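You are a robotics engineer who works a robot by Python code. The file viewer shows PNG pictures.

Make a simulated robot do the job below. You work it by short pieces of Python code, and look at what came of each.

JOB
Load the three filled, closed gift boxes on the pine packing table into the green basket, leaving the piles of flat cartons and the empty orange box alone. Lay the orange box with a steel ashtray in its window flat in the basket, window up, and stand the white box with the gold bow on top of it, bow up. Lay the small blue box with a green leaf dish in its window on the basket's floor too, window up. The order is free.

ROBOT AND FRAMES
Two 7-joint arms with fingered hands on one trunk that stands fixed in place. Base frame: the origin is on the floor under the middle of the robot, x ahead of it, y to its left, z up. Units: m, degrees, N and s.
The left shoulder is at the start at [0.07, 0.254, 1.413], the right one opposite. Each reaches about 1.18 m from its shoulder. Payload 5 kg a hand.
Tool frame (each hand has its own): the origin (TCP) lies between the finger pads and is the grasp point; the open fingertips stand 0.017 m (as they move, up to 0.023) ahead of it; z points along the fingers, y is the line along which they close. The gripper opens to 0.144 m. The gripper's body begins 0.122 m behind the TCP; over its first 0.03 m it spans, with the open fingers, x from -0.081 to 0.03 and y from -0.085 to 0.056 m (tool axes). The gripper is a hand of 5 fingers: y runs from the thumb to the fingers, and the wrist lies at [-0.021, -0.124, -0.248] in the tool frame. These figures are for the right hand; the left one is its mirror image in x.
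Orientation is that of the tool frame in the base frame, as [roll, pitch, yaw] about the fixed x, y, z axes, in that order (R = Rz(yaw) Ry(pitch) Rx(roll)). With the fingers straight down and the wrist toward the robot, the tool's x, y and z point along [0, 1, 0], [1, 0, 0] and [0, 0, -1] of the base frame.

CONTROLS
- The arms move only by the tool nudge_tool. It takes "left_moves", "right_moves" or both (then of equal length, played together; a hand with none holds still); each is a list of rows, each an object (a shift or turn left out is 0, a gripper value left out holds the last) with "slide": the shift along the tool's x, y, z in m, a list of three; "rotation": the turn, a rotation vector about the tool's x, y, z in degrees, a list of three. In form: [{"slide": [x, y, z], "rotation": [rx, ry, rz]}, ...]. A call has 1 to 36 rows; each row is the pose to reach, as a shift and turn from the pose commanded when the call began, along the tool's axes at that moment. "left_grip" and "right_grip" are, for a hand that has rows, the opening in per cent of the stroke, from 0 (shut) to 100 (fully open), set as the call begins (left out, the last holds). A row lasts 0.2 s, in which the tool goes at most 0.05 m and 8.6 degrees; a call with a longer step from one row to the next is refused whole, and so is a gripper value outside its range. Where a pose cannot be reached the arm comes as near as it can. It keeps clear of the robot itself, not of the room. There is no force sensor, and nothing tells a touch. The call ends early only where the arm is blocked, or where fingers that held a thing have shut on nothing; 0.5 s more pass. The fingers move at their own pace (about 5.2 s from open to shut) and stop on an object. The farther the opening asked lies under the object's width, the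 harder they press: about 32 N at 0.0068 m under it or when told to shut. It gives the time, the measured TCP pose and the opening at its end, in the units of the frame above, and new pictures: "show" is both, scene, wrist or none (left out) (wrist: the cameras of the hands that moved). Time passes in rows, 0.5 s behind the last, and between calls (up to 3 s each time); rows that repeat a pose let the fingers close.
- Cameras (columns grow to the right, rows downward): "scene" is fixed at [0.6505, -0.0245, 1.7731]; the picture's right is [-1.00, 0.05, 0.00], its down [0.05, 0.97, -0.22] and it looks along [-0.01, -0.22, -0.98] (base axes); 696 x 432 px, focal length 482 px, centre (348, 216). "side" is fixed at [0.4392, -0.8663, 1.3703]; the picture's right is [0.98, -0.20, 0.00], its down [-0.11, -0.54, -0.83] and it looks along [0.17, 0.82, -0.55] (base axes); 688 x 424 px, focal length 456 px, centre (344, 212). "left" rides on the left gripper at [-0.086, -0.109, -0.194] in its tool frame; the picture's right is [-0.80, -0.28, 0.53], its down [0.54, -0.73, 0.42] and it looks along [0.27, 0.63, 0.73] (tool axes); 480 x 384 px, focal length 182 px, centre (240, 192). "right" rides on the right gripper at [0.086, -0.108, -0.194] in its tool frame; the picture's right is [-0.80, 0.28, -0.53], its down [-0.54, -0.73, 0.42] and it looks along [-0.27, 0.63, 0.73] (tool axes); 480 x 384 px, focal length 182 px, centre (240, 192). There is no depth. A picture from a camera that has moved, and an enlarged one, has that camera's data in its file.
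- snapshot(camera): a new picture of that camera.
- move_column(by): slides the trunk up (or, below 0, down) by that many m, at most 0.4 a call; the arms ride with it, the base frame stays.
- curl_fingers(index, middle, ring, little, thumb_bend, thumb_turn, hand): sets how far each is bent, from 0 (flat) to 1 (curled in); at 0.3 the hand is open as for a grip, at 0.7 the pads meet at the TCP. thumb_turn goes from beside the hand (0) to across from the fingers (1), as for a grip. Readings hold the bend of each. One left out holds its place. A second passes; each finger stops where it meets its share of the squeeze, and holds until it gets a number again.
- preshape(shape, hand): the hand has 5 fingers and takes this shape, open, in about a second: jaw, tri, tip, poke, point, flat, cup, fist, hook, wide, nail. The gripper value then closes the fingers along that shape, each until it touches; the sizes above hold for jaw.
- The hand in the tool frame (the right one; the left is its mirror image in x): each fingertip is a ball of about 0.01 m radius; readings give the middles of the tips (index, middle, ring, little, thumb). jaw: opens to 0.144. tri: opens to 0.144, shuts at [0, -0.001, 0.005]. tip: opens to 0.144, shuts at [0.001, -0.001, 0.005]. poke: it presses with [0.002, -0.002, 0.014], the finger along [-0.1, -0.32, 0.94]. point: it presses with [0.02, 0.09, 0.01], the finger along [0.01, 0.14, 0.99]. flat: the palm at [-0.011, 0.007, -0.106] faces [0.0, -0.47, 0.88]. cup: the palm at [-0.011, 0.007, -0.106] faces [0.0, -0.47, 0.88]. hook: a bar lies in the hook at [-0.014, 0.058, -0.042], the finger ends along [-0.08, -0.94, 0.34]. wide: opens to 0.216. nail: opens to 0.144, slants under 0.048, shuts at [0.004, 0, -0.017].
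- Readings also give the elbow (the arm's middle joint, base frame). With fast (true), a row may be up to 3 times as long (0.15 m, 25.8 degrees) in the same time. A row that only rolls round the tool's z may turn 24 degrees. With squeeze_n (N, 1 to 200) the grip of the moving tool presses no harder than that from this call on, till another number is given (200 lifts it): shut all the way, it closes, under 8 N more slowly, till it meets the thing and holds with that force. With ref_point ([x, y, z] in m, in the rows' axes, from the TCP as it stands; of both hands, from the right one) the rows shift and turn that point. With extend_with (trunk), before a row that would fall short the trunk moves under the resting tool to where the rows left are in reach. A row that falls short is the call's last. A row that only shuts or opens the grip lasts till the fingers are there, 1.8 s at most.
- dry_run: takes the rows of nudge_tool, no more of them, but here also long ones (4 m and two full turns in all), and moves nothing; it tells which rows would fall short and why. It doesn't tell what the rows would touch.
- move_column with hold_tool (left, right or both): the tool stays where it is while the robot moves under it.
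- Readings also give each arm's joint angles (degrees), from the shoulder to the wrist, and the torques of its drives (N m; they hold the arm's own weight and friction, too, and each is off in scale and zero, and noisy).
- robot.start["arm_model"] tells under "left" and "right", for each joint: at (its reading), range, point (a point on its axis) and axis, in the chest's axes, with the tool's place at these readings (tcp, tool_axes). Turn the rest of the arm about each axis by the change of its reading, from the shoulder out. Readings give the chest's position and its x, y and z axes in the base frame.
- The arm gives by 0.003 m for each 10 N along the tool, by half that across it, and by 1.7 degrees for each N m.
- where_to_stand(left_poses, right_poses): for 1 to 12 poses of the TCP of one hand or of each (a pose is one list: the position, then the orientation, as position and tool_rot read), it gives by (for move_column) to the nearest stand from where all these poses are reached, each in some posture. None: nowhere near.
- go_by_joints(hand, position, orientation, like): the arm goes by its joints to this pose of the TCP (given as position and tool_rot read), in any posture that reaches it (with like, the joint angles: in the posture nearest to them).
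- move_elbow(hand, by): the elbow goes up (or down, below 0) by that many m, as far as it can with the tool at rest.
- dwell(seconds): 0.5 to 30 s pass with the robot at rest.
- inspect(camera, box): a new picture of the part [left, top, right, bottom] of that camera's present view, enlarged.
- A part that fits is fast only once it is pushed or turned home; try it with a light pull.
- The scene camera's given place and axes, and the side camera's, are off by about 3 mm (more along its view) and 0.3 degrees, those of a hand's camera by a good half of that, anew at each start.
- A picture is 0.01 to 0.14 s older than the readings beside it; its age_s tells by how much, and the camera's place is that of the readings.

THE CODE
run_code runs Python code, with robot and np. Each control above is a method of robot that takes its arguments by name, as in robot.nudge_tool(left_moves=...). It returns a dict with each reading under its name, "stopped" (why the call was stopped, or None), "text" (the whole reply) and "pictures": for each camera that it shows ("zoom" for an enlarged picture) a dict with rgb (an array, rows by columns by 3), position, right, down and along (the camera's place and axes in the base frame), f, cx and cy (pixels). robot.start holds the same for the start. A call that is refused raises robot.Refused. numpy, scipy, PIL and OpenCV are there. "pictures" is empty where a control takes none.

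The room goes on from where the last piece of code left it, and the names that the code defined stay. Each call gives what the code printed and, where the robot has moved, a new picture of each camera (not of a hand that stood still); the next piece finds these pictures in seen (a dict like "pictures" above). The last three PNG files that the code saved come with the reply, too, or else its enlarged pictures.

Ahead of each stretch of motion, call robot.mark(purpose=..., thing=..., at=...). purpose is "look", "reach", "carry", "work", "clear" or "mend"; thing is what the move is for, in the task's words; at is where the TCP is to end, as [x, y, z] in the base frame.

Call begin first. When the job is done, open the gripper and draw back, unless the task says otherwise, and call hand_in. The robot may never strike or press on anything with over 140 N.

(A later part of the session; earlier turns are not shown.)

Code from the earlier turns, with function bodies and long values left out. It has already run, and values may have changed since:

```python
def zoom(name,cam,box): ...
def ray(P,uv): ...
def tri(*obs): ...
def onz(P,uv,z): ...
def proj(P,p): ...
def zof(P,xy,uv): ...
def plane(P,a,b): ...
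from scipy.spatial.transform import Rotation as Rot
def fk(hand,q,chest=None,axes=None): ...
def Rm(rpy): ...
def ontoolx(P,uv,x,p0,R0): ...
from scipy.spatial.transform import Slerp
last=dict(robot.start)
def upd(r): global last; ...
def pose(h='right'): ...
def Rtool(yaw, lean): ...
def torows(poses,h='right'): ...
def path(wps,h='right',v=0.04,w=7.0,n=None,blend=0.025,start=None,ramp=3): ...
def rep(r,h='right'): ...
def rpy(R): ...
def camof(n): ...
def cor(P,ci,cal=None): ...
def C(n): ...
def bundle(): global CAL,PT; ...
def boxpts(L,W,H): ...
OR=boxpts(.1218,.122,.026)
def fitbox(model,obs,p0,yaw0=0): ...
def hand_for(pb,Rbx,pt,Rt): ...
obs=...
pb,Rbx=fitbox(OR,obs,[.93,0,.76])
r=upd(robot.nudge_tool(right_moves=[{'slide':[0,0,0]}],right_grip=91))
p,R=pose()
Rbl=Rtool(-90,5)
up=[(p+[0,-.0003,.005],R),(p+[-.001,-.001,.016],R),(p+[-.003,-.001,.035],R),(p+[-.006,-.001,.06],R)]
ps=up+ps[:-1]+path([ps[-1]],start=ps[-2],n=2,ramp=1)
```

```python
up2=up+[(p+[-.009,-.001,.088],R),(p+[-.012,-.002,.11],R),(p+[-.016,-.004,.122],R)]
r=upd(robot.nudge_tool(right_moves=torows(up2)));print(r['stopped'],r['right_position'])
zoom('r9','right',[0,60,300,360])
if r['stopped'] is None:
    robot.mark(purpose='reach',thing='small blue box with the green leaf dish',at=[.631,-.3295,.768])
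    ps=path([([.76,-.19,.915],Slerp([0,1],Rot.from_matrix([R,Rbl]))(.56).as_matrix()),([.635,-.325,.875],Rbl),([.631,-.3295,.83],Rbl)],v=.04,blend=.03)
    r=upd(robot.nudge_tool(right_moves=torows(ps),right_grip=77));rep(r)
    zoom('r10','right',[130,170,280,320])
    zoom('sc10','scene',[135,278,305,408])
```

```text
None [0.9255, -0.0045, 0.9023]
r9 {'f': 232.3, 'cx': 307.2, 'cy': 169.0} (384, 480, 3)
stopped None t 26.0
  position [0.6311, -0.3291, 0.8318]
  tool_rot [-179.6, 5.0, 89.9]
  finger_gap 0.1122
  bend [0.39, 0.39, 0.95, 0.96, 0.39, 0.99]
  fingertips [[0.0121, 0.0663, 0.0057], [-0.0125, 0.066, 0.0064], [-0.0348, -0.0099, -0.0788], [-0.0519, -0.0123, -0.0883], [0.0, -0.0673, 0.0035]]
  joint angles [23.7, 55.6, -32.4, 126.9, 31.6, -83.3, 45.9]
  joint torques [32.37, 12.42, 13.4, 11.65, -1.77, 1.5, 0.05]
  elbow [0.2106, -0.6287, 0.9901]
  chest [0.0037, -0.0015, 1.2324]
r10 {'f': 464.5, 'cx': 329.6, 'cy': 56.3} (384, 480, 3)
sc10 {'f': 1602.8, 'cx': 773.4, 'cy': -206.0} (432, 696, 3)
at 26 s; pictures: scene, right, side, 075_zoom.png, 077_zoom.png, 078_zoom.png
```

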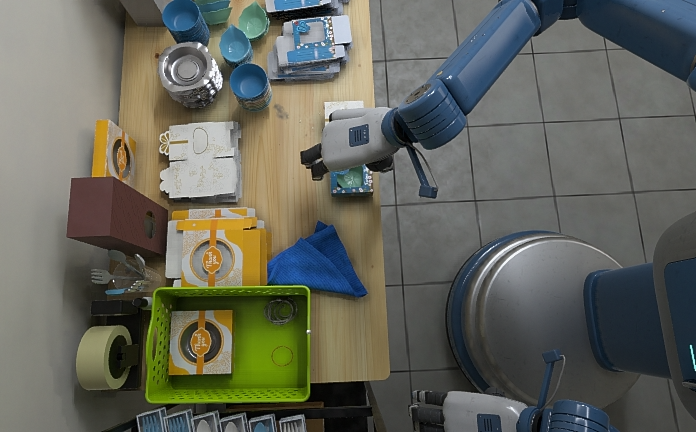

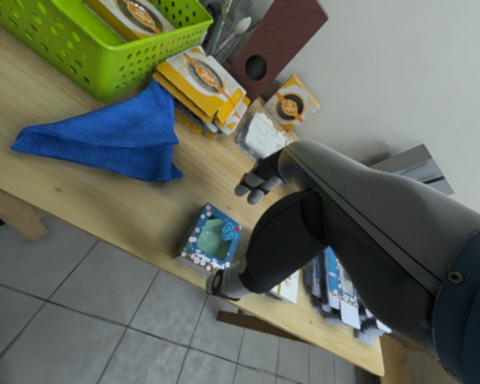

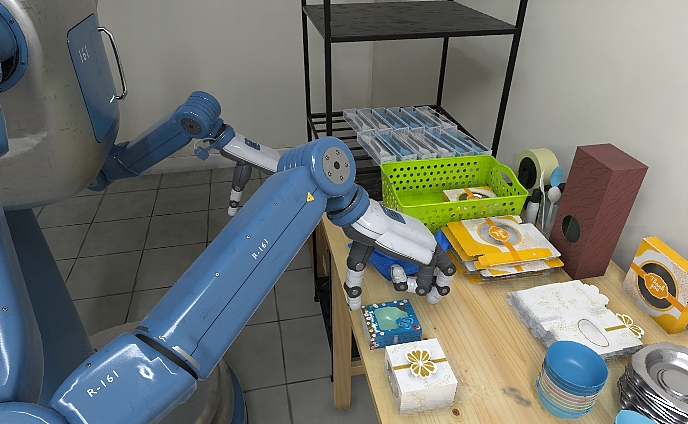

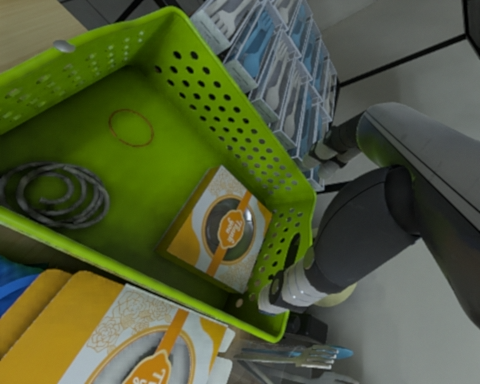

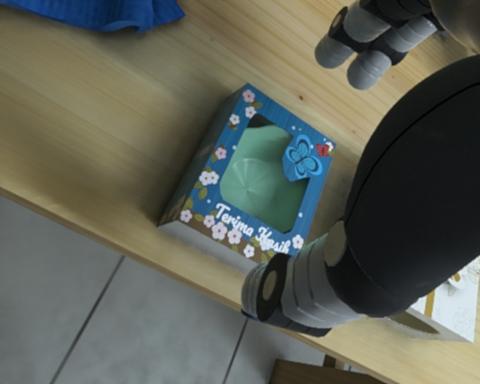

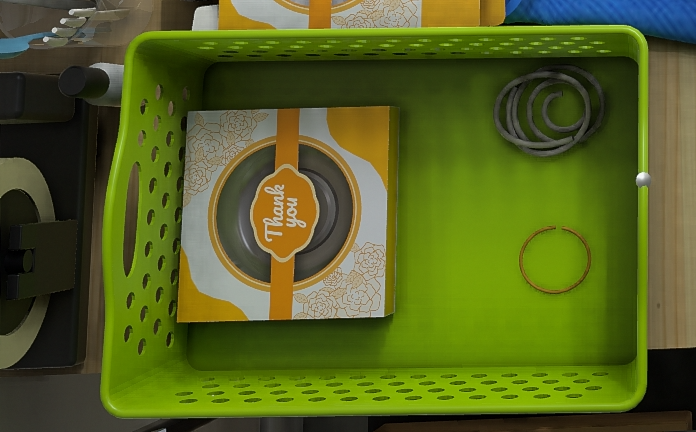

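```python
zoom('si10','side',[430,160,520,215])
obs=[('sc10','A',(188,111)),('sc10','D',(177,322)),('sc10','C',(384,317)),('sc10','B',(390,106)),('sc10','Cb',(394,313)),('sc10','Bb',(400,107)),('r9','C',(221,165)),('r9','D',(272,213)),('r9','B',(167,251)),('r9','A',(244,293))]
pO,RO=fitbox(OR,obs,[.93,0,.76])
for k in OR:print(k,(pO+RO@OR[k]).round(4))
print([onz(C('sc10'),q,.778) for q in[(188,111),(390,106),(384,317),(177,322)]])
print('band',onz(C('sc10'),(518.5,260),.753),'cord',[onz(C('sc10'),q,.757) for q in[(493,110),(498,133),(510,148),(525,155),(545,157)]])
print('wall +y',[onz(C('sc10'),q,.752) for q in[(400,368),(520,366)]])
print('blue',[onz(C('r10'),q,.78) for q in[(336,143),(176,220),(248,83)]])
```

```text
si10 {'f': 3486.5, 'cx': -657.4, 'cy': 399.3} (424, 688, 3)
box bottom centre [0.9436 0.     0.7536] rpy [-0.55 -0.02 -1.17] rms 0.72
A [ 1.0032 -0.0619  0.7802]
B [ 0.8815 -0.0595  0.7802]
C [0.8839 0.0625 0.779 ]
D [1.0057 0.06   0.779 ]
Ab [ 1.0032 -0.0622  0.7542]
Bb [ 0.8815 -0.0597  0.7542]
Cb [0.8839 0.0623 0.753 ]
Db [1.0057 0.0598 0.753 ]
[array([ 1.004 , -0.0621,  0.778 ]), array([ 0.8819, -0.0597,  0.778 ]), array([0.8844, 0.0623, 0.778 ]), array([1.0062, 0.0598, 0.778 ])]
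band [0.8089 0.0349 0.753 ] cord [array([ 0.8232, -0.0553,  0.757 ]), array([ 0.8202, -0.0412,  0.757 ]), array([ 0.8129, -0.0319,  0.757 ]), array([ 0.8037, -0.0272,  0.757 ]), array([ 0.7914, -0.0255,  0.757 ])]
wall +y [array([0.8807, 0.0943, 0.752 ]), array([0.8087, 0.0963, 0.752 ])]
blue [array([ 0.6754, -0.3663,  0.78  ]), array([ 0.5856, -0.293 ,  0.78  ]), array([ 0.675 , -0.2936,  0.78  ])]
at 26 s; pictures: 080_zoom.png
```

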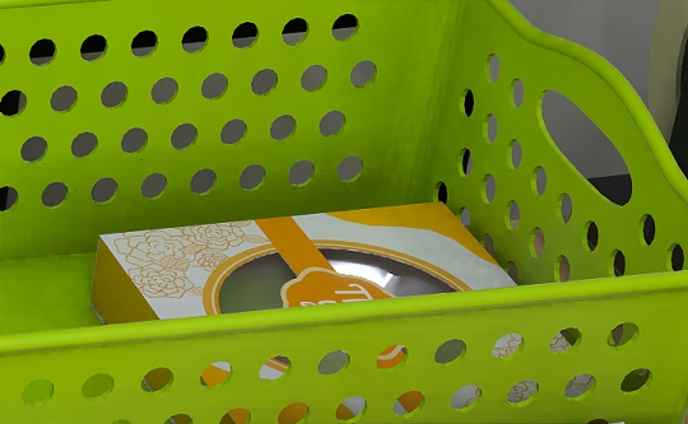

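```python
zoom('si10h','side',[335,215,470,320])
zoom('sc10h','scene',[290,125,370,195])
zoom('l10h','left',[330,0,480,120])
```

```text
si10h {'f': 1841.7, 'cx': 107.8, 'cy': -12.1} (424, 688, 3)
sc10h {'f': 2976.7, 'cx': 459.1, 'cy': 561.6} (432, 696, 3)
l10h {'f': 580.7, 'cx': -288.0, 'cy': 614.4} (384, 480, 3)
at 26 s; pictures: 081_zoom.png, 082_zoom.png, 083_zoom.png
```

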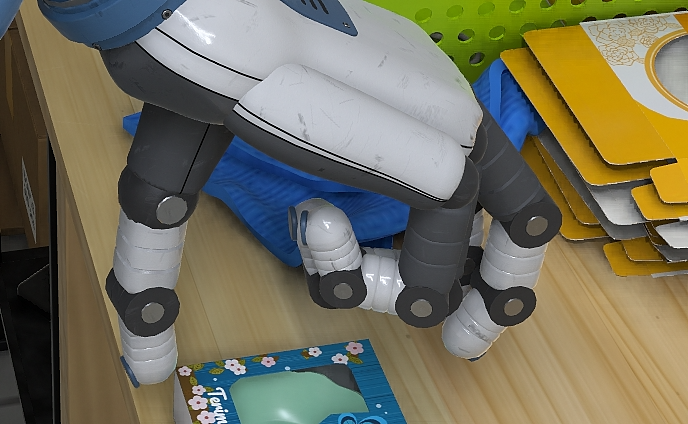

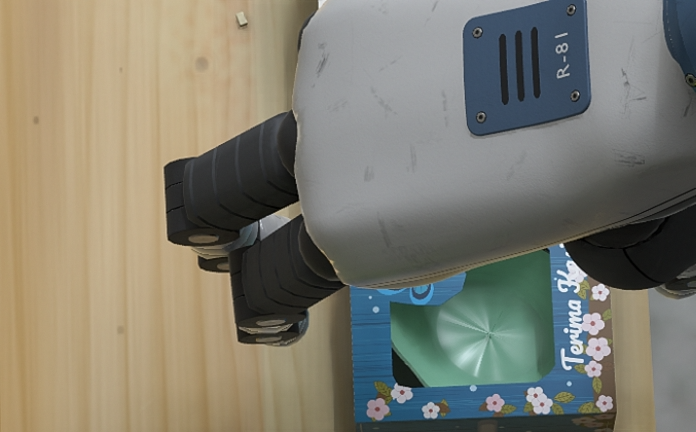

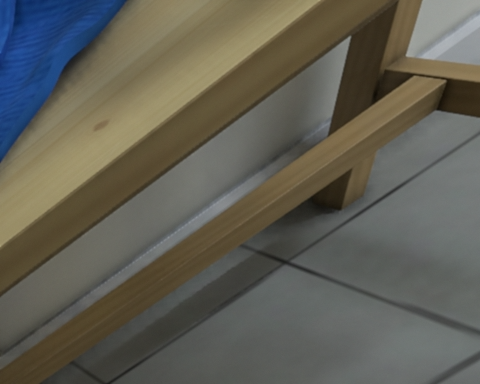

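```python
p,R=pose()
print('mid pip',ontoolx(C('si10h'),(536,226),-.027,p,R),ontoolx(C('si10h'),(562,222),-.02,p,R),'dip',ontoolx(C('si10h'),(514,307),-.023,p,R))
for n,q,z in[('mid pip',(165,200),.885),('idx pip',(232,290),.885),('idx dip',(238,335),.858),('mid dip',(198,262),.85)]:
    print(n,(R.T@(onz(C('sc10h'),q,z)-p)).round(4))
```

```text
mid pip [-0.027   0.085  -0.0554] [-0.02    0.0996 -0.0502] dip [-0.023   0.0817 -0.0126]
mid pip [-0.0137  0.0975 -0.0529]
idx pip [ 0.0163  0.0774 -0.0554]
idx dip [ 0.0249  0.0779 -0.029 ]
mid dip [-0.0017  0.0907 -0.0188]
at 26 s; pictures: none, as the robot has not moved
```

```python
robot.mark(purpose='reach',thing='small blue box with the green leaf dish',at=[.604,-.3297,.768])
r=upd(robot.curl_fingers(index=.27,middle=.275,thumb_bend=.55,hand='right'));rep(r)
```

```text
stopped None t 27.3
  position [0.6311, -0.3291, 0.8317]
  tool_rot [-179.6, 5.0, 89.9]
  finger_gap 0.0984
  bend [0.35, 0.28, 0.95, 0.96, 0.49, 0.99]
  fingertips [[0.0073, 0.0746, 0.0051], [-0.0157, 0.0869, 0.0048], [-0.0348, -0.0099, -0.0788], [-0.0519, -0.0123, -0.0883], [0.0039, -0.0391, 0.0049]]
  joint angles [23.7, 55.6, -32.4, 126.9, 31.6, -83.3, 45.9]
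  joint torques [32.66, 13.07, 13.64, 12.86, -1.92, 1.16, 0.05]
  elbow [0.2106, -0.6287, 0.9901]
  chest [0.0037, -0.0015, 1.2324]
at 27 s; pictures: scene, right, side
```

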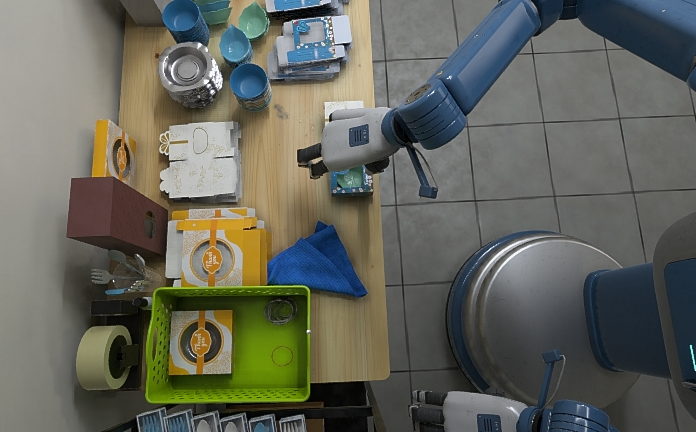

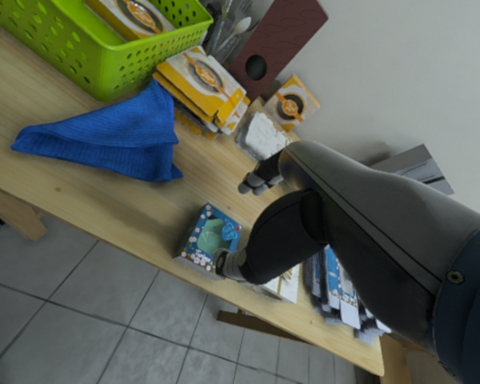

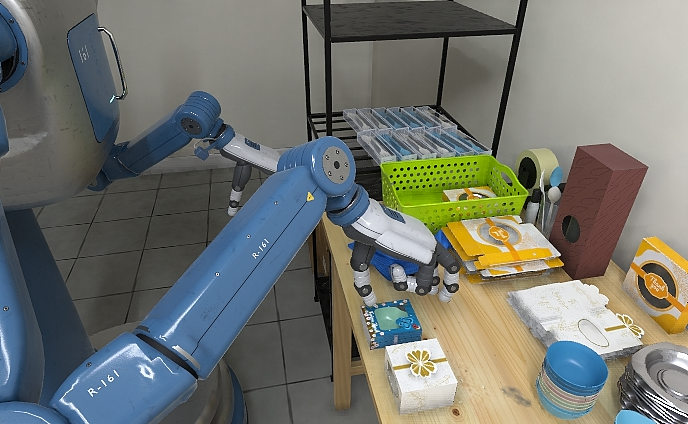

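```python
r=robot.snapshot(camera='right');print(r['text']);print(r.keys())
zoom('si11h','side',[335,215,470,320])
zoom('sc11h','scene',[290,125,370,195])
zoom('r11','right',[170,130,330,310])
print(last['text'])
```

```text
taken
dict_keys(['stopped', 'text', 'taken', 'pictures'])
si11h {'f': 1841.7, 'cx': 107.8, 'cy': -12.1} (424, 688, 3)
sc11h {'f': 2976.7, 'cx': 459.1, 'cy': 561.6} (432, 696, 3)
r11 {'f': 387.1, 'cx': 218.7, 'cy': 132.3} (384, 480, 3)
t: 27.3
left_position: [0.4354, 0.1335, 0.7409]
left_tool_rot: [-179.8, -0.1, 90.0]
left_finger_gap: 0.1441
left_shape: jaw
left_bend: [0.3, 0.3, 0.3, 0.3, 0.3, 0.97]
left_fingertips: [[-0.0084, 0.0809, 0.0049], [0.0158, 0.0822, 0.0047], [0.0394, 0.083, -0.0004], [0.0611, 0.08, -0.0265], [0.0001, -0.0831, 0.0029]]
left_joint angles: [-13.3, 16.7, -26.8, 143.0, -10.6, -91.5, 29.2]
left_joint torques: [8.24, 1.65, 1.79, 18.8, -1.24, 2.21, 0.03]
left_elbow: [-0.005, 0.3718, 0.7877]
right_position: [0.6311, -0.3291, 0.8317]
right_tool_rot: [-179.6, 5.0, 89.9]
right_finger_gap: 0.0984
right_shape: fingers
right_bend: [0.35, 0.28, 0.95, 0.96, 0.49, 0.99]
right_fingertips: [[0.0073, 0.0746, 0.0051], [-0.0157, 0.0869, 0.0048], [-0.0348, -0.0099, -0.0788], [-0.0519, -0.0123, -0.0883], [0.0039, -0.0391, 0.0049]]
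right_joint angles: [23.7, 55.6, -32.4, 126.9, 31.6, -83.3, 45.9]
right_joint torques: [32.66, 13.07, 13.64, 12.86, -1.92, 1.16, 0.05]
right_elbow: [0.2106, -0.6287, 0.9901]
trunk travel left (down, up): [-0.33, 0.61]
chest position: [0.0037, -0.0015, 1.2324]
chest axes: [[1.0, 0.0, -0.003], [0.0, 1.0, 0.0012], [0.003, -0.0012, 1.0]]
at 27 s; pictures: 087_zoom.png, 088_zoom.png, 089_zoom.png
```

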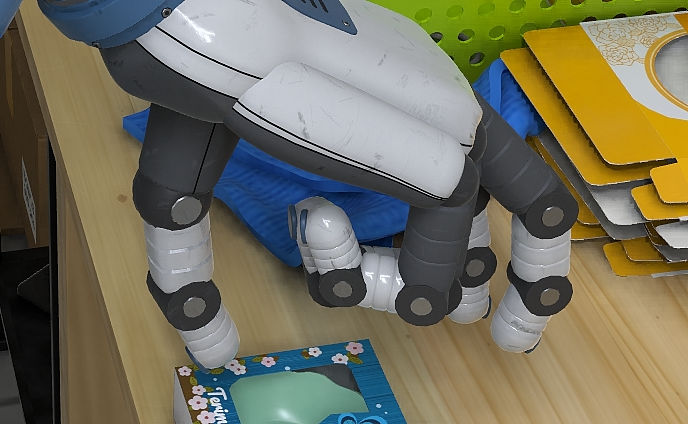

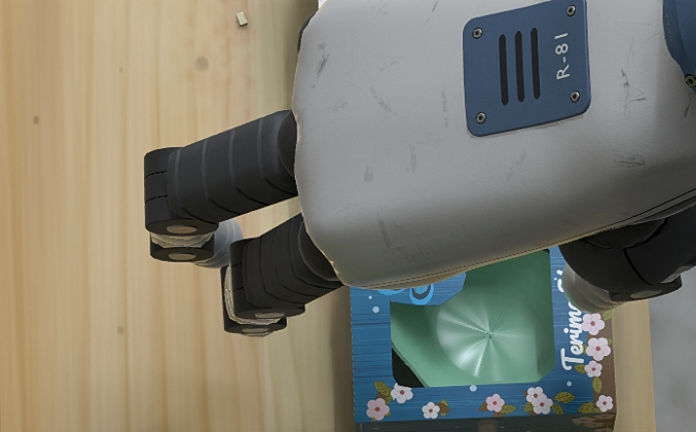

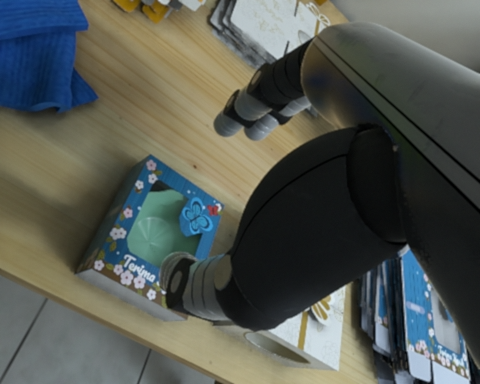

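```python
r=upd(robot.curl_fingers(index=.28,thumb_bend=.53,hand='right'));rep(r)
```

```text
stopped None t 28.6
  position [0.6311, -0.3291, 0.8317]
  tool_rot [-179.6, 5.0, 89.9]
  finger_gap 0.1056
  bend [0.32, 0.27, 0.95, 0.96, 0.5, 0.98]
  fingertips [[0.0083, 0.0792, 0.0052], [-0.0147, 0.089, 0.0049], [-0.0348, -0.0099, -0.0788], [-0.0519, -0.0123, -0.0883], [0.0048, -0.0416, 0.0033]]
  joint angles [23.7, 55.6, -32.4, 126.9, 31.6, -83.3, 45.9]
  joint torques [32.54, 11.67, 14.08, 12.2, -1.73, 1.55, 0.09]
  elbow [0.2106, -0.6287, 0.9901]
  chest [0.0037, -0.0015, 1.2324]
at 29 s; pictures: scene, right, side
```

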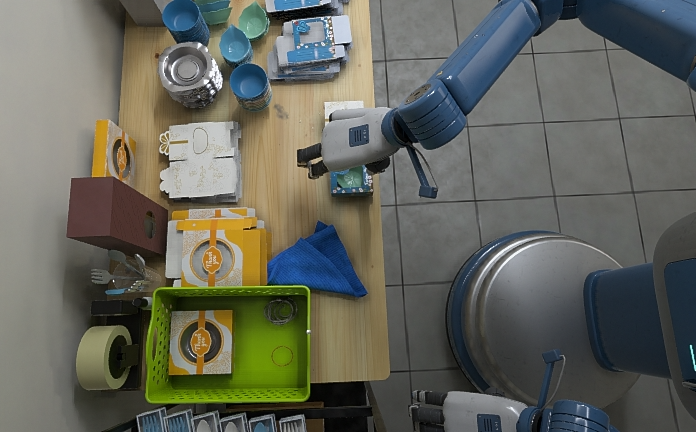

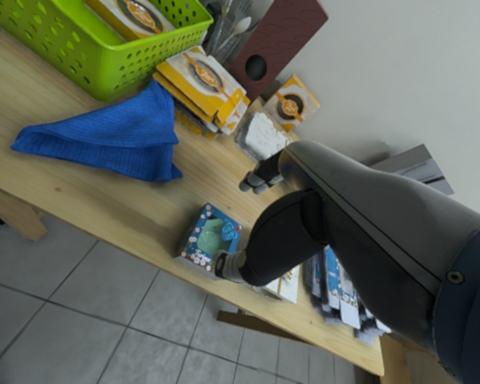

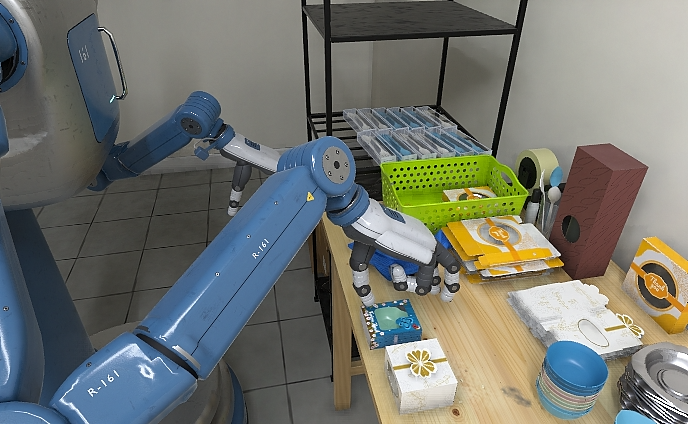

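```python
robot.mark(purpose='reach',thing='small blue box with the green leaf dish',at=[.610,-.3305,.7685])
ps=path([([.611,-.3305,.808],Rbl),([.6105,-.3305,.769],Rbl)],v=.014,blend=.008)
r=upd(robot.nudge_tool(right_moves=torows(ps),squeeze_n=20));rep(r)
zoom('si12','side',[335,255,470,370])
zoom('r12','right',[170,130,310,290])
```

```text
stopped None t 30.7
  position [0.6118, -0.3317, 0.7696]
  tool_rot [180.0, 5.0, 89.9]
  finger_gap 0.1086
  bend [0.3, 0.27, 0.95, 0.96, 0.52, 0.98]
  fingertips [[0.0095, 0.0815, 0.0045], [-0.0147, 0.089, 0.0049], [-0.0348, -0.0099, -0.0788], [-0.0519, -0.0123, -0.0883], [0.0048, -0.0416, 0.0033]]
  joint angles [16.5, 56.3, -33.7, 126.1, 25.3, -76.7, 48.1]
  joint torques [29.13, 13.71, 13.66, 14.81, -1.95, 1.34, 0.02]
  elbow [0.1751, -0.6333, 0.979]
  chest [0.0036, -0.0015, 1.2324]
si12 {'f': 1681.6, 'cx': 128.3, 'cy': -158.5} (424, 688, 3)
r12 {'f': 435.5, 'cx': 240.0, 'cy': 148.8} (384, 480, 3)
at 31 s; pictures: scene, right, side, 093_zoom.png, 094_zoom.png
```

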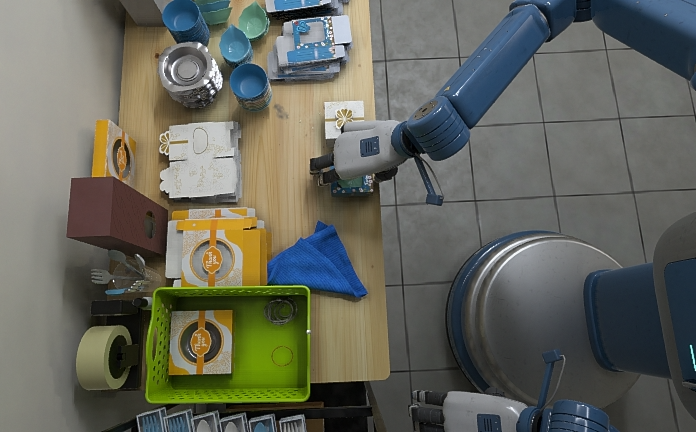

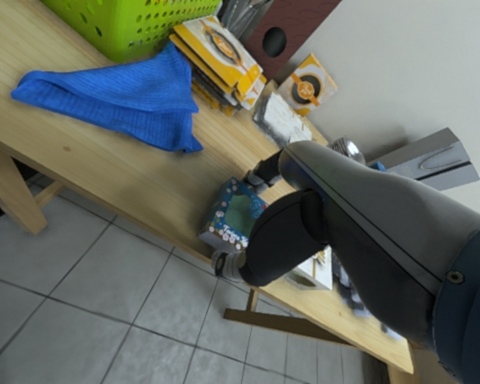

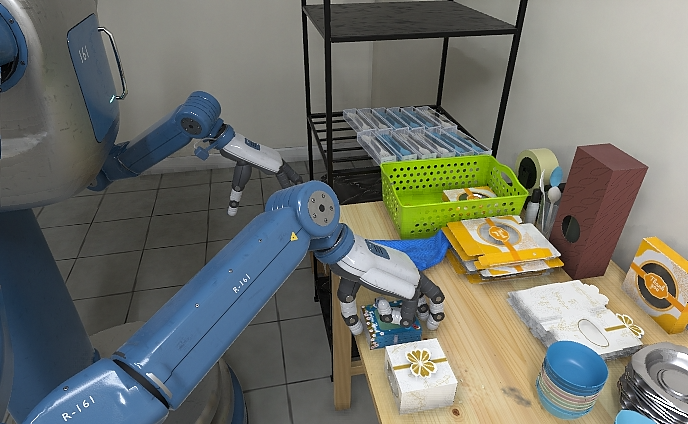

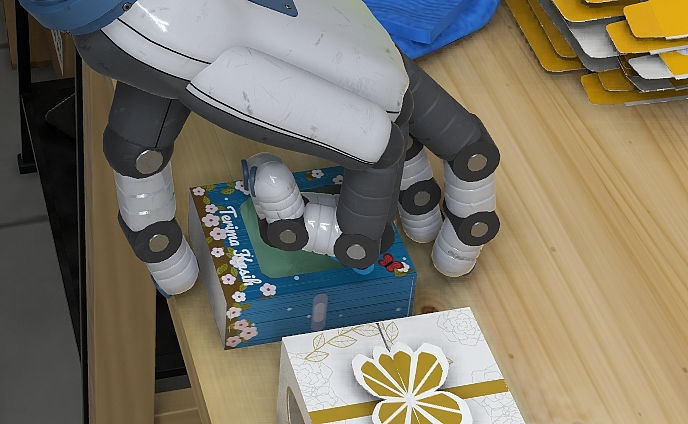

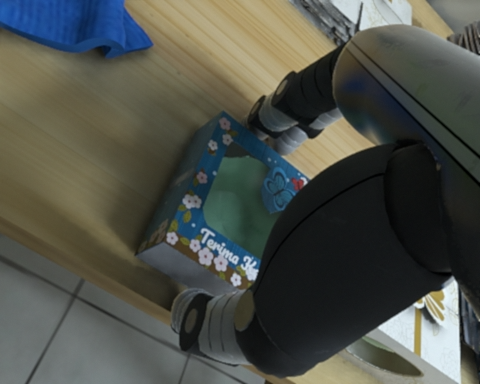

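```python
r=upd(robot.curl_fingers(index=.45,middle=.43,thumb_bend=.69,hand='right'));rep(r)
zoom('si13','side',[335,255,470,370])
zoom('r13','right',[170,130,310,290])
```

```text
stopped None t 31.8
  position [0.6127, -0.333, 0.77]
  tool_rot [180.0, 5.0, 89.9]
  finger_gap 0.0938
  bend [0.32, 0.33, 0.95, 0.96, 0.42, 0.99]
  fingertips [[0.0091, 0.0796, 0.0053], [-0.016, 0.0765, 0.007], [-0.0348, -0.0099, -0.0788], [-0.0519, -0.0123, -0.0883], [0.0051, -0.0294, 0.0058]]
  joint angles [16.5, 56.4, -33.6, 126.1, 25.5, -76.7, 48.1]
  joint torques [28.42, 12.29, 12.22, 14.44, -1.58, 0.95, 0.05]
  elbow [0.1753, -0.633, 0.9758]
  chest [0.0035, -0.0014, 1.2325]
si13 {'f': 1681.6, 'cx': 128.3, 'cy': -158.5} (424, 688, 3)
r13 {'f': 435.5, 'cx': 240.0, 'cy': 148.8} (384, 480, 3)
at 32 s; pictures: scene, right, side, 097_zoom.png, 098_zoom.png
```

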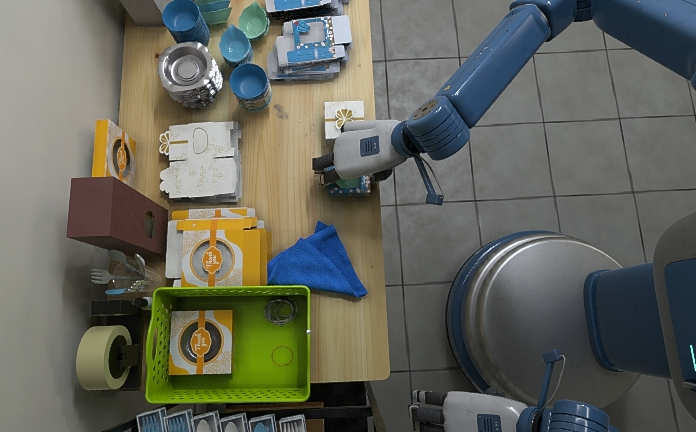

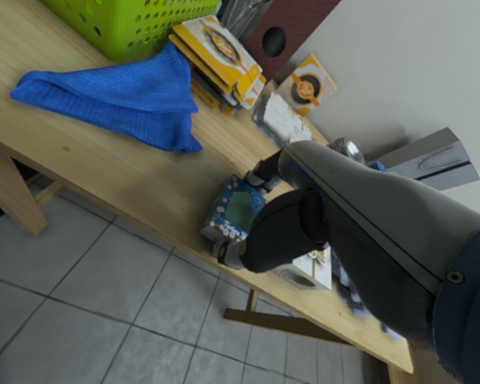

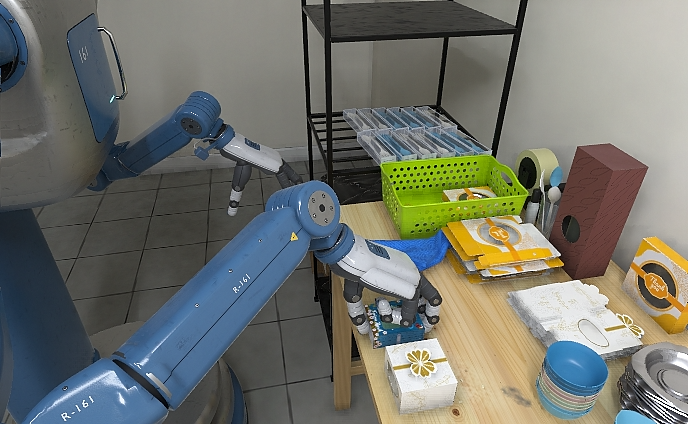

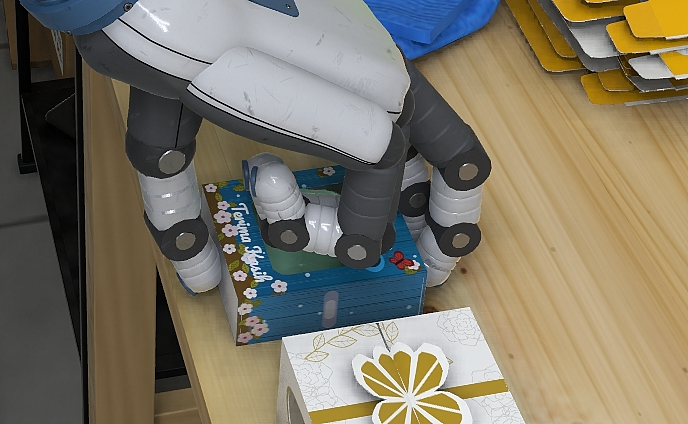

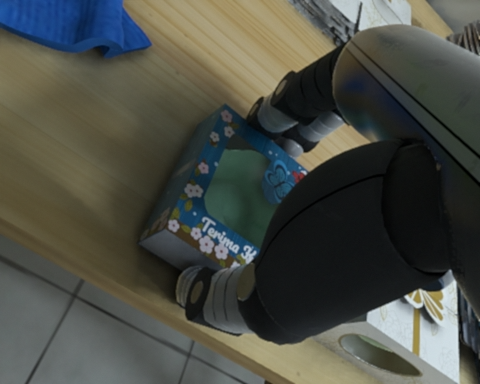

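```python
robot.mark(purpose='carry',thing='small blue box with the green leaf dish',at=[.848,-.009,.772])
p,R=pose()
ps=[(p+[0,0,z],R) for z in(.003,.009,.018)]+[(p+[.002,.003,.032],R),(p+[.005,.008,.047],R),(p+[.008,.013,.058],R)]
r=upd(robot.nudge_tool(right_moves=torows(ps)));rep(r)
zoom('si14','side',[335,225,470,340])
zoom('r14','right',[170,130,310,290])
```

```text
stopped None t 33.9
  position [0.6201, -0.3179, 0.8274]
  tool_rot [179.8, 4.9, 90.4]
  finger_gap 0.0939
  bend [0.32, 0.33, 0.95, 0.96, 0.42, 0.99]
  fingertips [[0.0106, 0.0791, 0.0049], [-0.016, 0.0765, 0.007], [-0.0348, -0.0099, -0.0788], [-0.0519, -0.0123, -0.0883], [0.0045, -0.0306, 0.0067]]
  joint angles [22.0, 55.2, -32.4, 128.9, 29.8, -83.6, 46.8]
  joint torques [30.91, 12.37, 13.26, 12.99, -1.79, 1.44, -0.09]
  elbow [0.2019, -0.6271, 0.9828]
  chest [0.0037, -0.0015, 1.2324]
si14 {'f': 1681.6, 'cx': 128.3, 'cy': -47.9} (424, 688, 3)
r14 {'f': 435.5, 'cx': 240.0, 'cy': 148.8} (384, 480, 3)
at 34 s; pictures: scene, right, side, 101_zoom.png, 102_zoom.png
```

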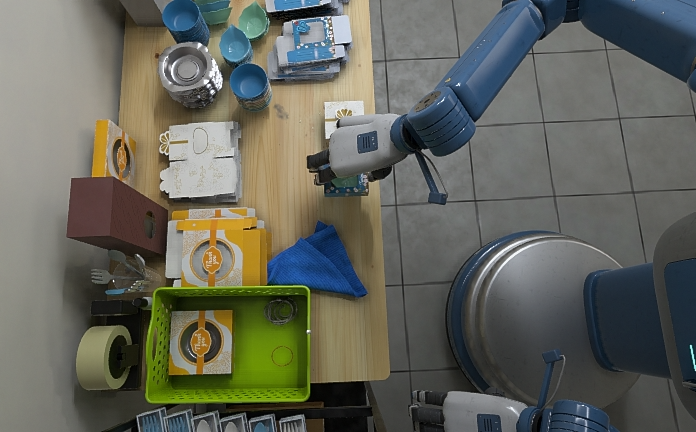

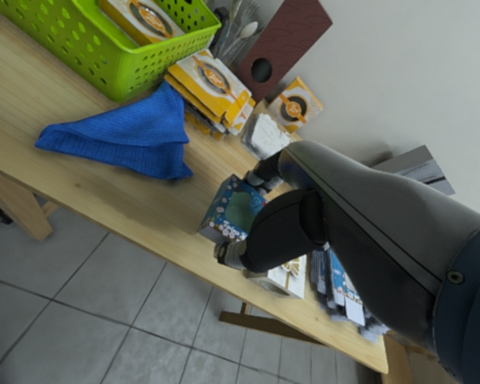

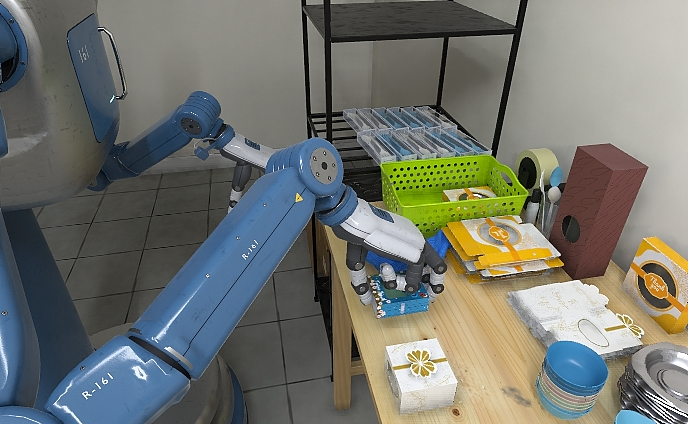

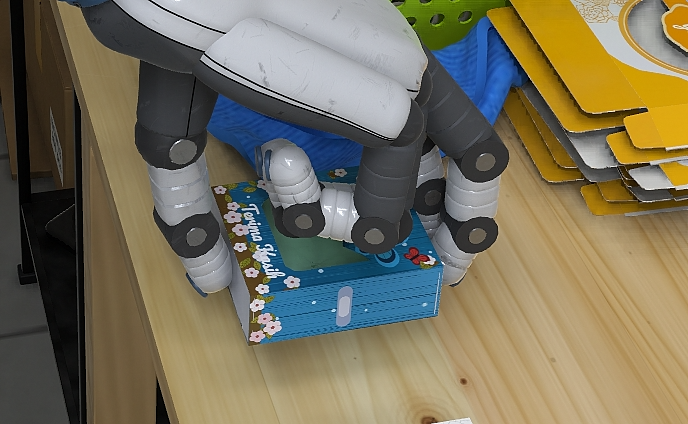

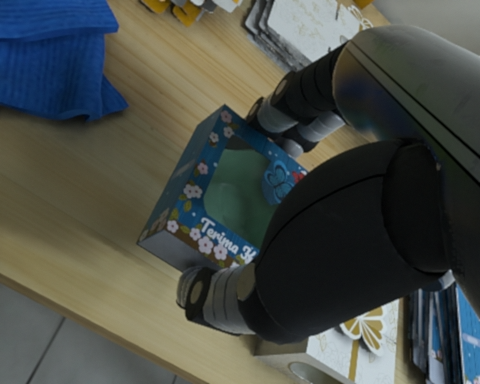

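```python
BL=boxpts(.0895,.074,.030)
obs=[('si14','A',(442,262)),('si14','B',(252,294)),('si14','C',(211,187)),('si14','Ab',(437,315)),('si14','Bb',(249,345)),('r14','C',(164,227)),('r14','D',(225,104)),('r14','Cb',(137,244))]
pb,Rbx=fitbox(BL,obs,[.64,-.32,.81])
Rt=Rm([0,0,88.8])
wm=hand_for(pb,Rbx,[.70,-.22,.895],Rm([0,0,32]))
w1=hand_for(pb,Rbx,[.838,.011,.895],Rt);w2=hand_for(pb,Rbx,[.843,.013,.795],Rt)
print(w2[0],rpy(w2[1]))
ps=path([wm,w1,w2],v=.03,w=6.5,blend=.025)
for q,Q in ps:print(q.round(3),np.round(rpy(Q)))
d=robot.dry_run(right_moves=torows(ps))['text'];print(d)
if d.startswith('every row'):
    r=upd(robot.nudge_tool(right_moves=torows(ps)));rep(r)
    zoom('r15','right',[140,130,320,310])
    zoom('sc15','scene',[165,278,335,408])
    zoom('si15','side',[390,140,520,225])
```

```text
box bottom centre [ 0.6428 -0.3157  0.8072] rpy [-1.89 -0.32 -0.21] rms 1.26
[ 0.84549177 -0.00959022  0.815287  ] [-179.9042511642204, 3.0064728730530974, 179.43186704198632]
[ 0.624 -0.312  0.833] [180.   5.  92.]
[ 0.632 -0.302  0.845] [180.   5.  97.]
[ 0.644 -0.285  0.862] [-180.    4.  103.]
[ 0.657 -0.269  0.879] [-180.    4.  109.]
[ 0.669 -0.253  0.896] [-180.    3.  116.]
[ 0.682 -0.235  0.91 ] [-180.    3.  122.]
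[ 0.697 -0.214  0.915] [-180.    3.  128.]
[ 0.714 -0.19   0.915] [-180.    3.  134.]
[ 0.731 -0.167  0.915] [-180.    3.  140.]
[ 0.747 -0.143  0.915] [-180.    3.  146.]
[ 0.764 -0.119  0.915] [-180.    3.  152.]
[ 0.781 -0.096  0.915] [-180.    3.  158.]
[ 0.798 -0.072  0.915] [-180.    3.  164.]
[ 0.815 -0.048  0.915] [-180.    3.  170.]
[ 0.831 -0.026  0.914] [-180.    3.  176.]
[ 0.84  -0.013  0.9  ] [-180.    3.  179.]
[ 0.843 -0.011  0.873] [-180.    3.  179.]
[ 0.844 -0.01   0.844] [-180.    3.  179.]
[ 0.845 -0.01   0.825] [-180.    3.  179.]
[ 0.845 -0.01   0.815] [-180.    3.  179.]
every row is in reach
right fingertips at the last pose, as now bent (base frame): [[0.837, 0.067, 0.808], [0.863, 0.064, 0.808], [0.876, -0.022, 0.895], [0.892, -0.024, 0.905], [0.84, -0.042, 0.807]]
stopped None t 41.2
  position [0.8449, -0.0119, 0.814]
  tool_rot [-179.6, 2.9, 179.0]
  finger_gap 0.0939
  bend [0.32, 0.33, 0.95, 0.96, 0.42, 0.99]
  fingertips [[0.0106, 0.0791, 0.0049], [-0.016, 0.0765, 0.007], [-0.0348, -0.0099, -0.0788], [-0.0519, -0.0123, -0.0883], [0.0045, -0.0306, 0.0067]]
  joint angles [58.4, 14.6, -48.9, 63.3, 76.5, -77.5, -57.5]
  joint torques [62.14, -0.83, 11.94, 15.74, 2.3, 1.29, 0.04]
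  elbow [0.4732, -0.3458, 1.0116]
  chest [0.006, -0.0007, 1.2329]
r15 {'f': 387.1, 'cx': 261.3, 'cy': 132.3} (384, 480, 3)
sc15 {'f': 1602.8, 'cx': 673.7, 'cy': -206.0} (432, 696, 3)
si15 {'f': 2275.1, 'cx': -209.7, 'cy': 359.2} (424, 688, 3)
at 41 s; pictures: scene, right, side, 106_zoom.png, 107_zoom.png, 108_zoom.png
```

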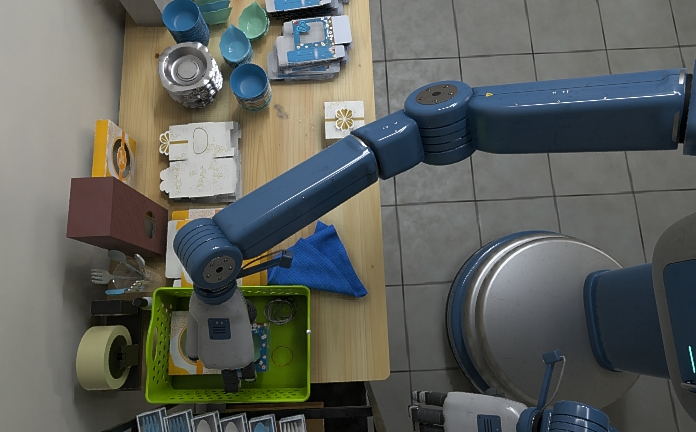

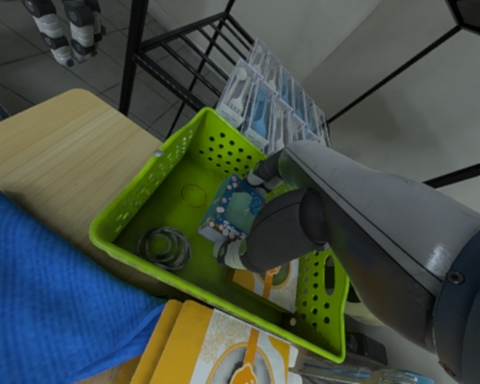

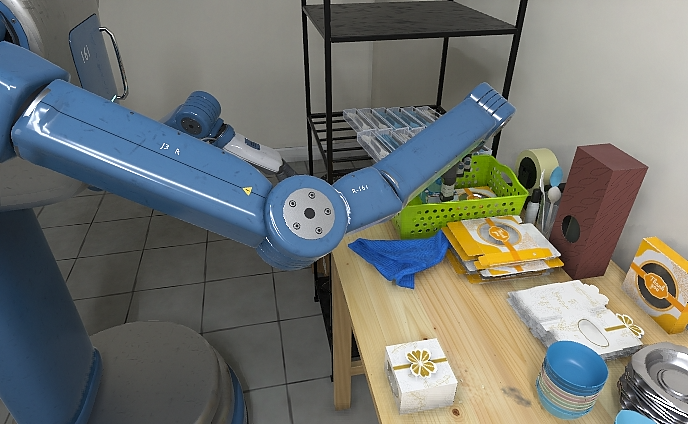

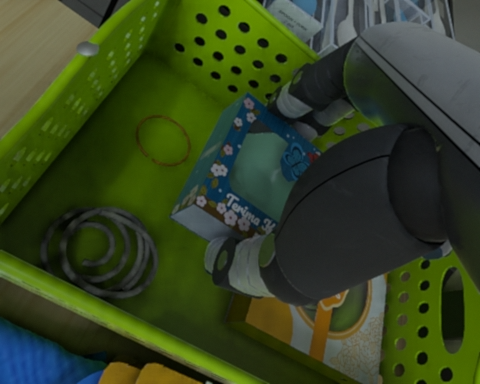

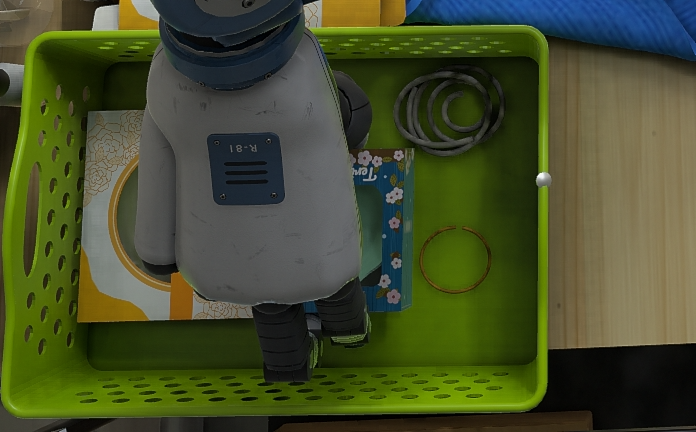

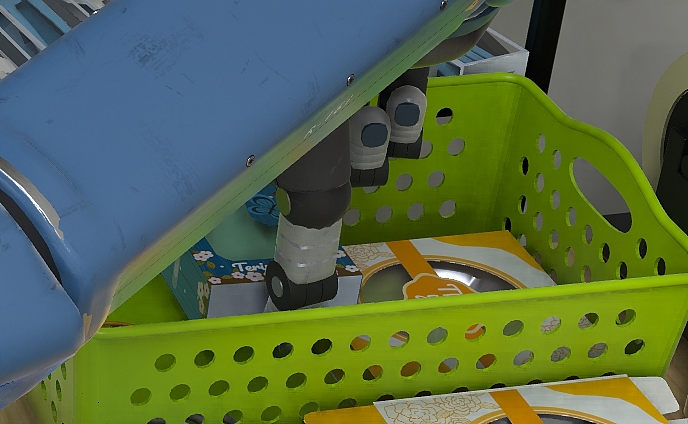

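```python
obs=[('si15','C',(211,284)),('si15','B',(361,275)),('sc15','C',(404.5,149)),('sc15','Cb',(414,149)),('sc15','D',(400,311)),('sc15','Db',(411,305)),('r15','C',(194,202)),('r15','D',(247,93)),('r15','Cb',(170,217))]
pb,Rbx=fitbox(BL,obs,[.84,0,.8],89)
for k in BL:print(k,(pb+Rbx@BL[k]).round(4))
print('orange B by hand cam',onz(C('r15'),(245,321),.7785),'D by side',onz(C('si15'),(509,231),.7785))
print('band by hand',[onz(C('r15'),q,.753) for q in[(190,150),(186,161),(178,166)]])
print('cord by hand',[onz(C('r15'),q,.757) for q in[(125,211),(140,221),(152,236),(158,256)]])
```

```text
box bottom centre [0.8429 0.012  0.7926] rpy [ 2.1   1.14 88.05] rms 0.94
A [0.8825 0.056  0.8203]
B [ 0.8795 -0.0334  0.8221]
C [ 0.8056 -0.0308  0.8248]
D [0.8086 0.0586 0.823 ]
Ab [0.8814 0.0555 0.7903]
Bb [ 0.8783 -0.034   0.7921]
Cb [ 0.8044 -0.0314  0.7948]
Db [0.8075 0.058  0.793 ]
orange B by hand cam [ 0.8825 -0.0593  0.7785] D by side [1.0059 0.0584 0.7785]
band by hand [array([0.8081, 0.0409, 0.753 ]), array([0.8091, 0.0308, 0.753 ]), array([0.8054, 0.0235, 0.753 ])]
cord by hand [array([ 0.7872, -0.0267,  0.757 ]), array([ 0.7988, -0.0278,  0.757 ]), array([ 0.8103, -0.0326,  0.757 ]), array([ 0.8197, -0.0421,  0.757 ])]
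at 41 s; pictures: none, as the robot has not moved
```

```python
Rt=Rm([0,0.3,88.8])
w1=hand_for(pb,Rbx,[.8435,.0175,.784],Rt);w2=hand_for(pb,Rbx,[.8445,.0178,.760],Rt)
ps=path([w1,w2],v=.008,blend=.004,ramp=2)
r=upd(robot.nudge_tool(right_moves=torows(ps)));rep(r)
zoom('r16','right',[140,130,320,310])
zoom('sc16','scene',[215,295,315,405])
zoom('si16','side',[405,160,495,220])
```

```text
stopped None t 43.0
  position [0.8457, -0.0051, 0.7803]
  tool_rot [179.6, 5.1, 180.0]
  finger_gap 0.0939
  bend [0.32, 0.33, 0.95, 0.96, 0.42, 0.99]
  fingertips [[0.0106, 0.0791, 0.0049], [-0.016, 0.0765, 0.007], [-0.0348, -0.0099, -0.0788], [-0.0519, -0.0123, -0.0883], [0.0045, -0.0306, 0.0067]]
  joint angles [56.1, 14.3, -48.9, 62.8, 75.6, -74.1, -61.1]
  joint torques [60.54, -1.74, 12.07, 17.22, 2.01, 1.28, 0.12]
  elbow [0.4638, -0.3426, 0.9949]
  chest [0.006, -0.0006, 1.2329]
r16 {'f': 387.1, 'cx': 261.3, 'cy': 132.3} (384, 480, 3)
sc16 {'f': 1894.2, 'cx': 674.0, 'cy': -310.3} (432, 696, 3)
si16 {'f': 3223.0, 'cx': -405.1, 'cy': 367.5} (424, 688, 3)
at 43 s; pictures: scene, right, side, 111_zoom.png, 112_zoom.png, 113_zoom.png
```

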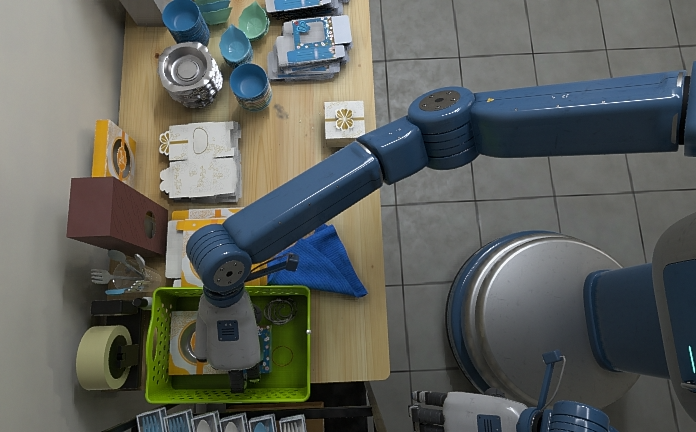

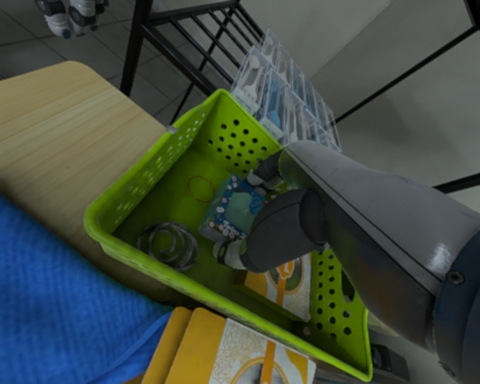

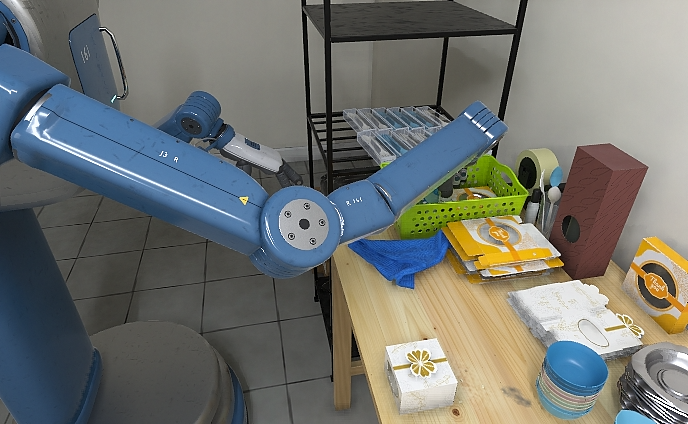

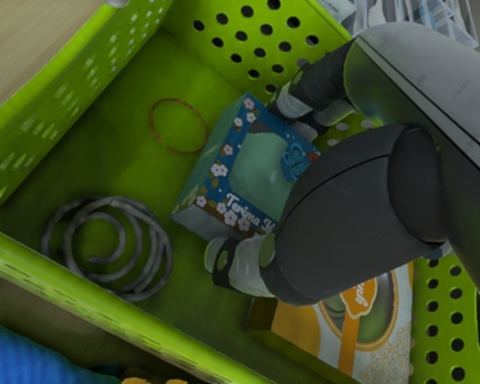

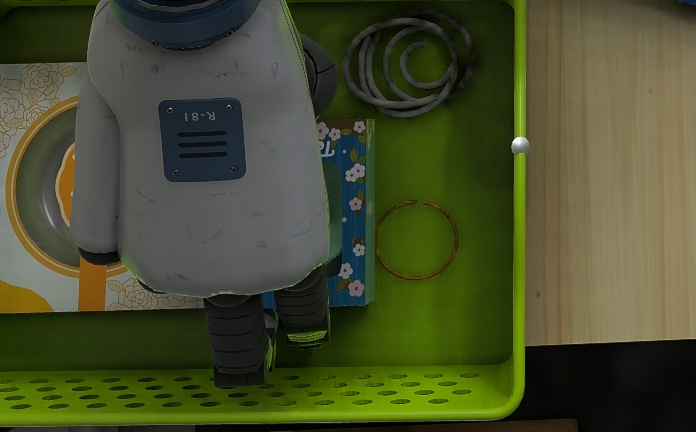

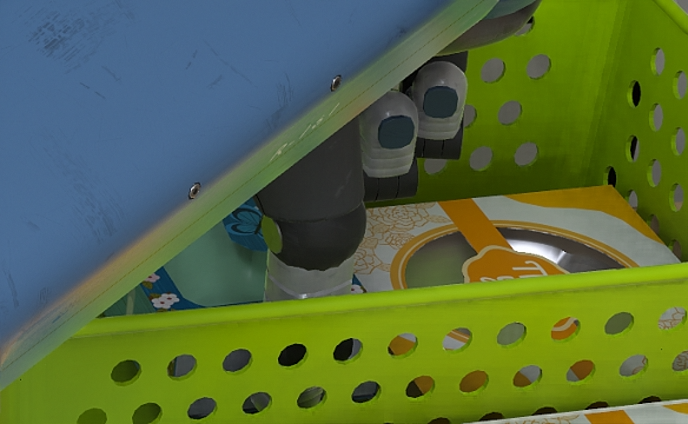

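```python
obs=[('sc16','C',(365.5,119)),('sc16','Cb',(375,120)),('sc16','D',(364,305)),('sc16','Db',(374,299)),('r16','C',(194,202)),('r16','D',(247,93)),('r16','Cb',(170,217))]
pb,Rbx=fitbox(BL,obs,[.84,0,.8],89)
for k in BL:print(k,(pb+Rbx@BL[k]).round(4))
p,R=pose();R2=Rm([0,0,-.5])@R
ps=[(p+[.0007,0,-.003],R2),(p+[.0012,0,-.006],R2),(p+[.0012,0,-.0078],R2)]
r=upd(robot.nudge_tool(right_moves=torows(ps)));rep(r)
zoom('r17','right',[160,150,280,280])
zoom('sc17','scene',[215,295,315,405])
```

```text
box bottom centre [0.8441 0.018  0.7595] rpy [-0.38  0.38 89.01] rms 0.58
A [0.8816 0.0623 0.7895]
B [ 0.8801 -0.0272  0.7901]
C [ 0.8061 -0.0259  0.7896]
D [0.8077 0.0635 0.789 ]
Ab [0.8818 0.0621 0.7595]
Bb [ 0.8803 -0.0274  0.7601]
Cb [ 0.8063 -0.0261  0.7596]
Db [0.8078 0.0633 0.759 ]
stopped None t 43.9
  position [0.8476, -0.0058, 0.7745]
  tool_rot [179.6, 5.1, 179.5]
  finger_gap 0.0939
  bend [0.32, 0.33, 0.95, 0.96, 0.42, 0.99]
  fingertips [[0.0106, 0.0791, 0.0049], [-0.016, 0.0765, 0.007], [-0.0348, -0.0099, -0.0788], [-0.0519, -0.0123, -0.0883], [0.0045, -0.0306, 0.0067]]
  joint angles [55.8, 14.1, -48.9, 62.0, 75.4, -73.6, -61.3]
  joint torques [60.02, -1.7, 11.6, 16.18, 1.82, 1.22, 0.01]
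  elbow [0.4649, -0.3426, 0.9931]
  chest [0.0059, -0.0007, 1.2329]
r17 {'f': 536.0, 'cx': 299.1, 'cy': 124.1} (384, 480, 3)
sc17 {'f': 1894.2, 'cx': 674.0, 'cy': -310.3} (432, 696, 3)
at 44 s; pictures: scene, right, side, 116_zoom.png, 117_zoom.png
```

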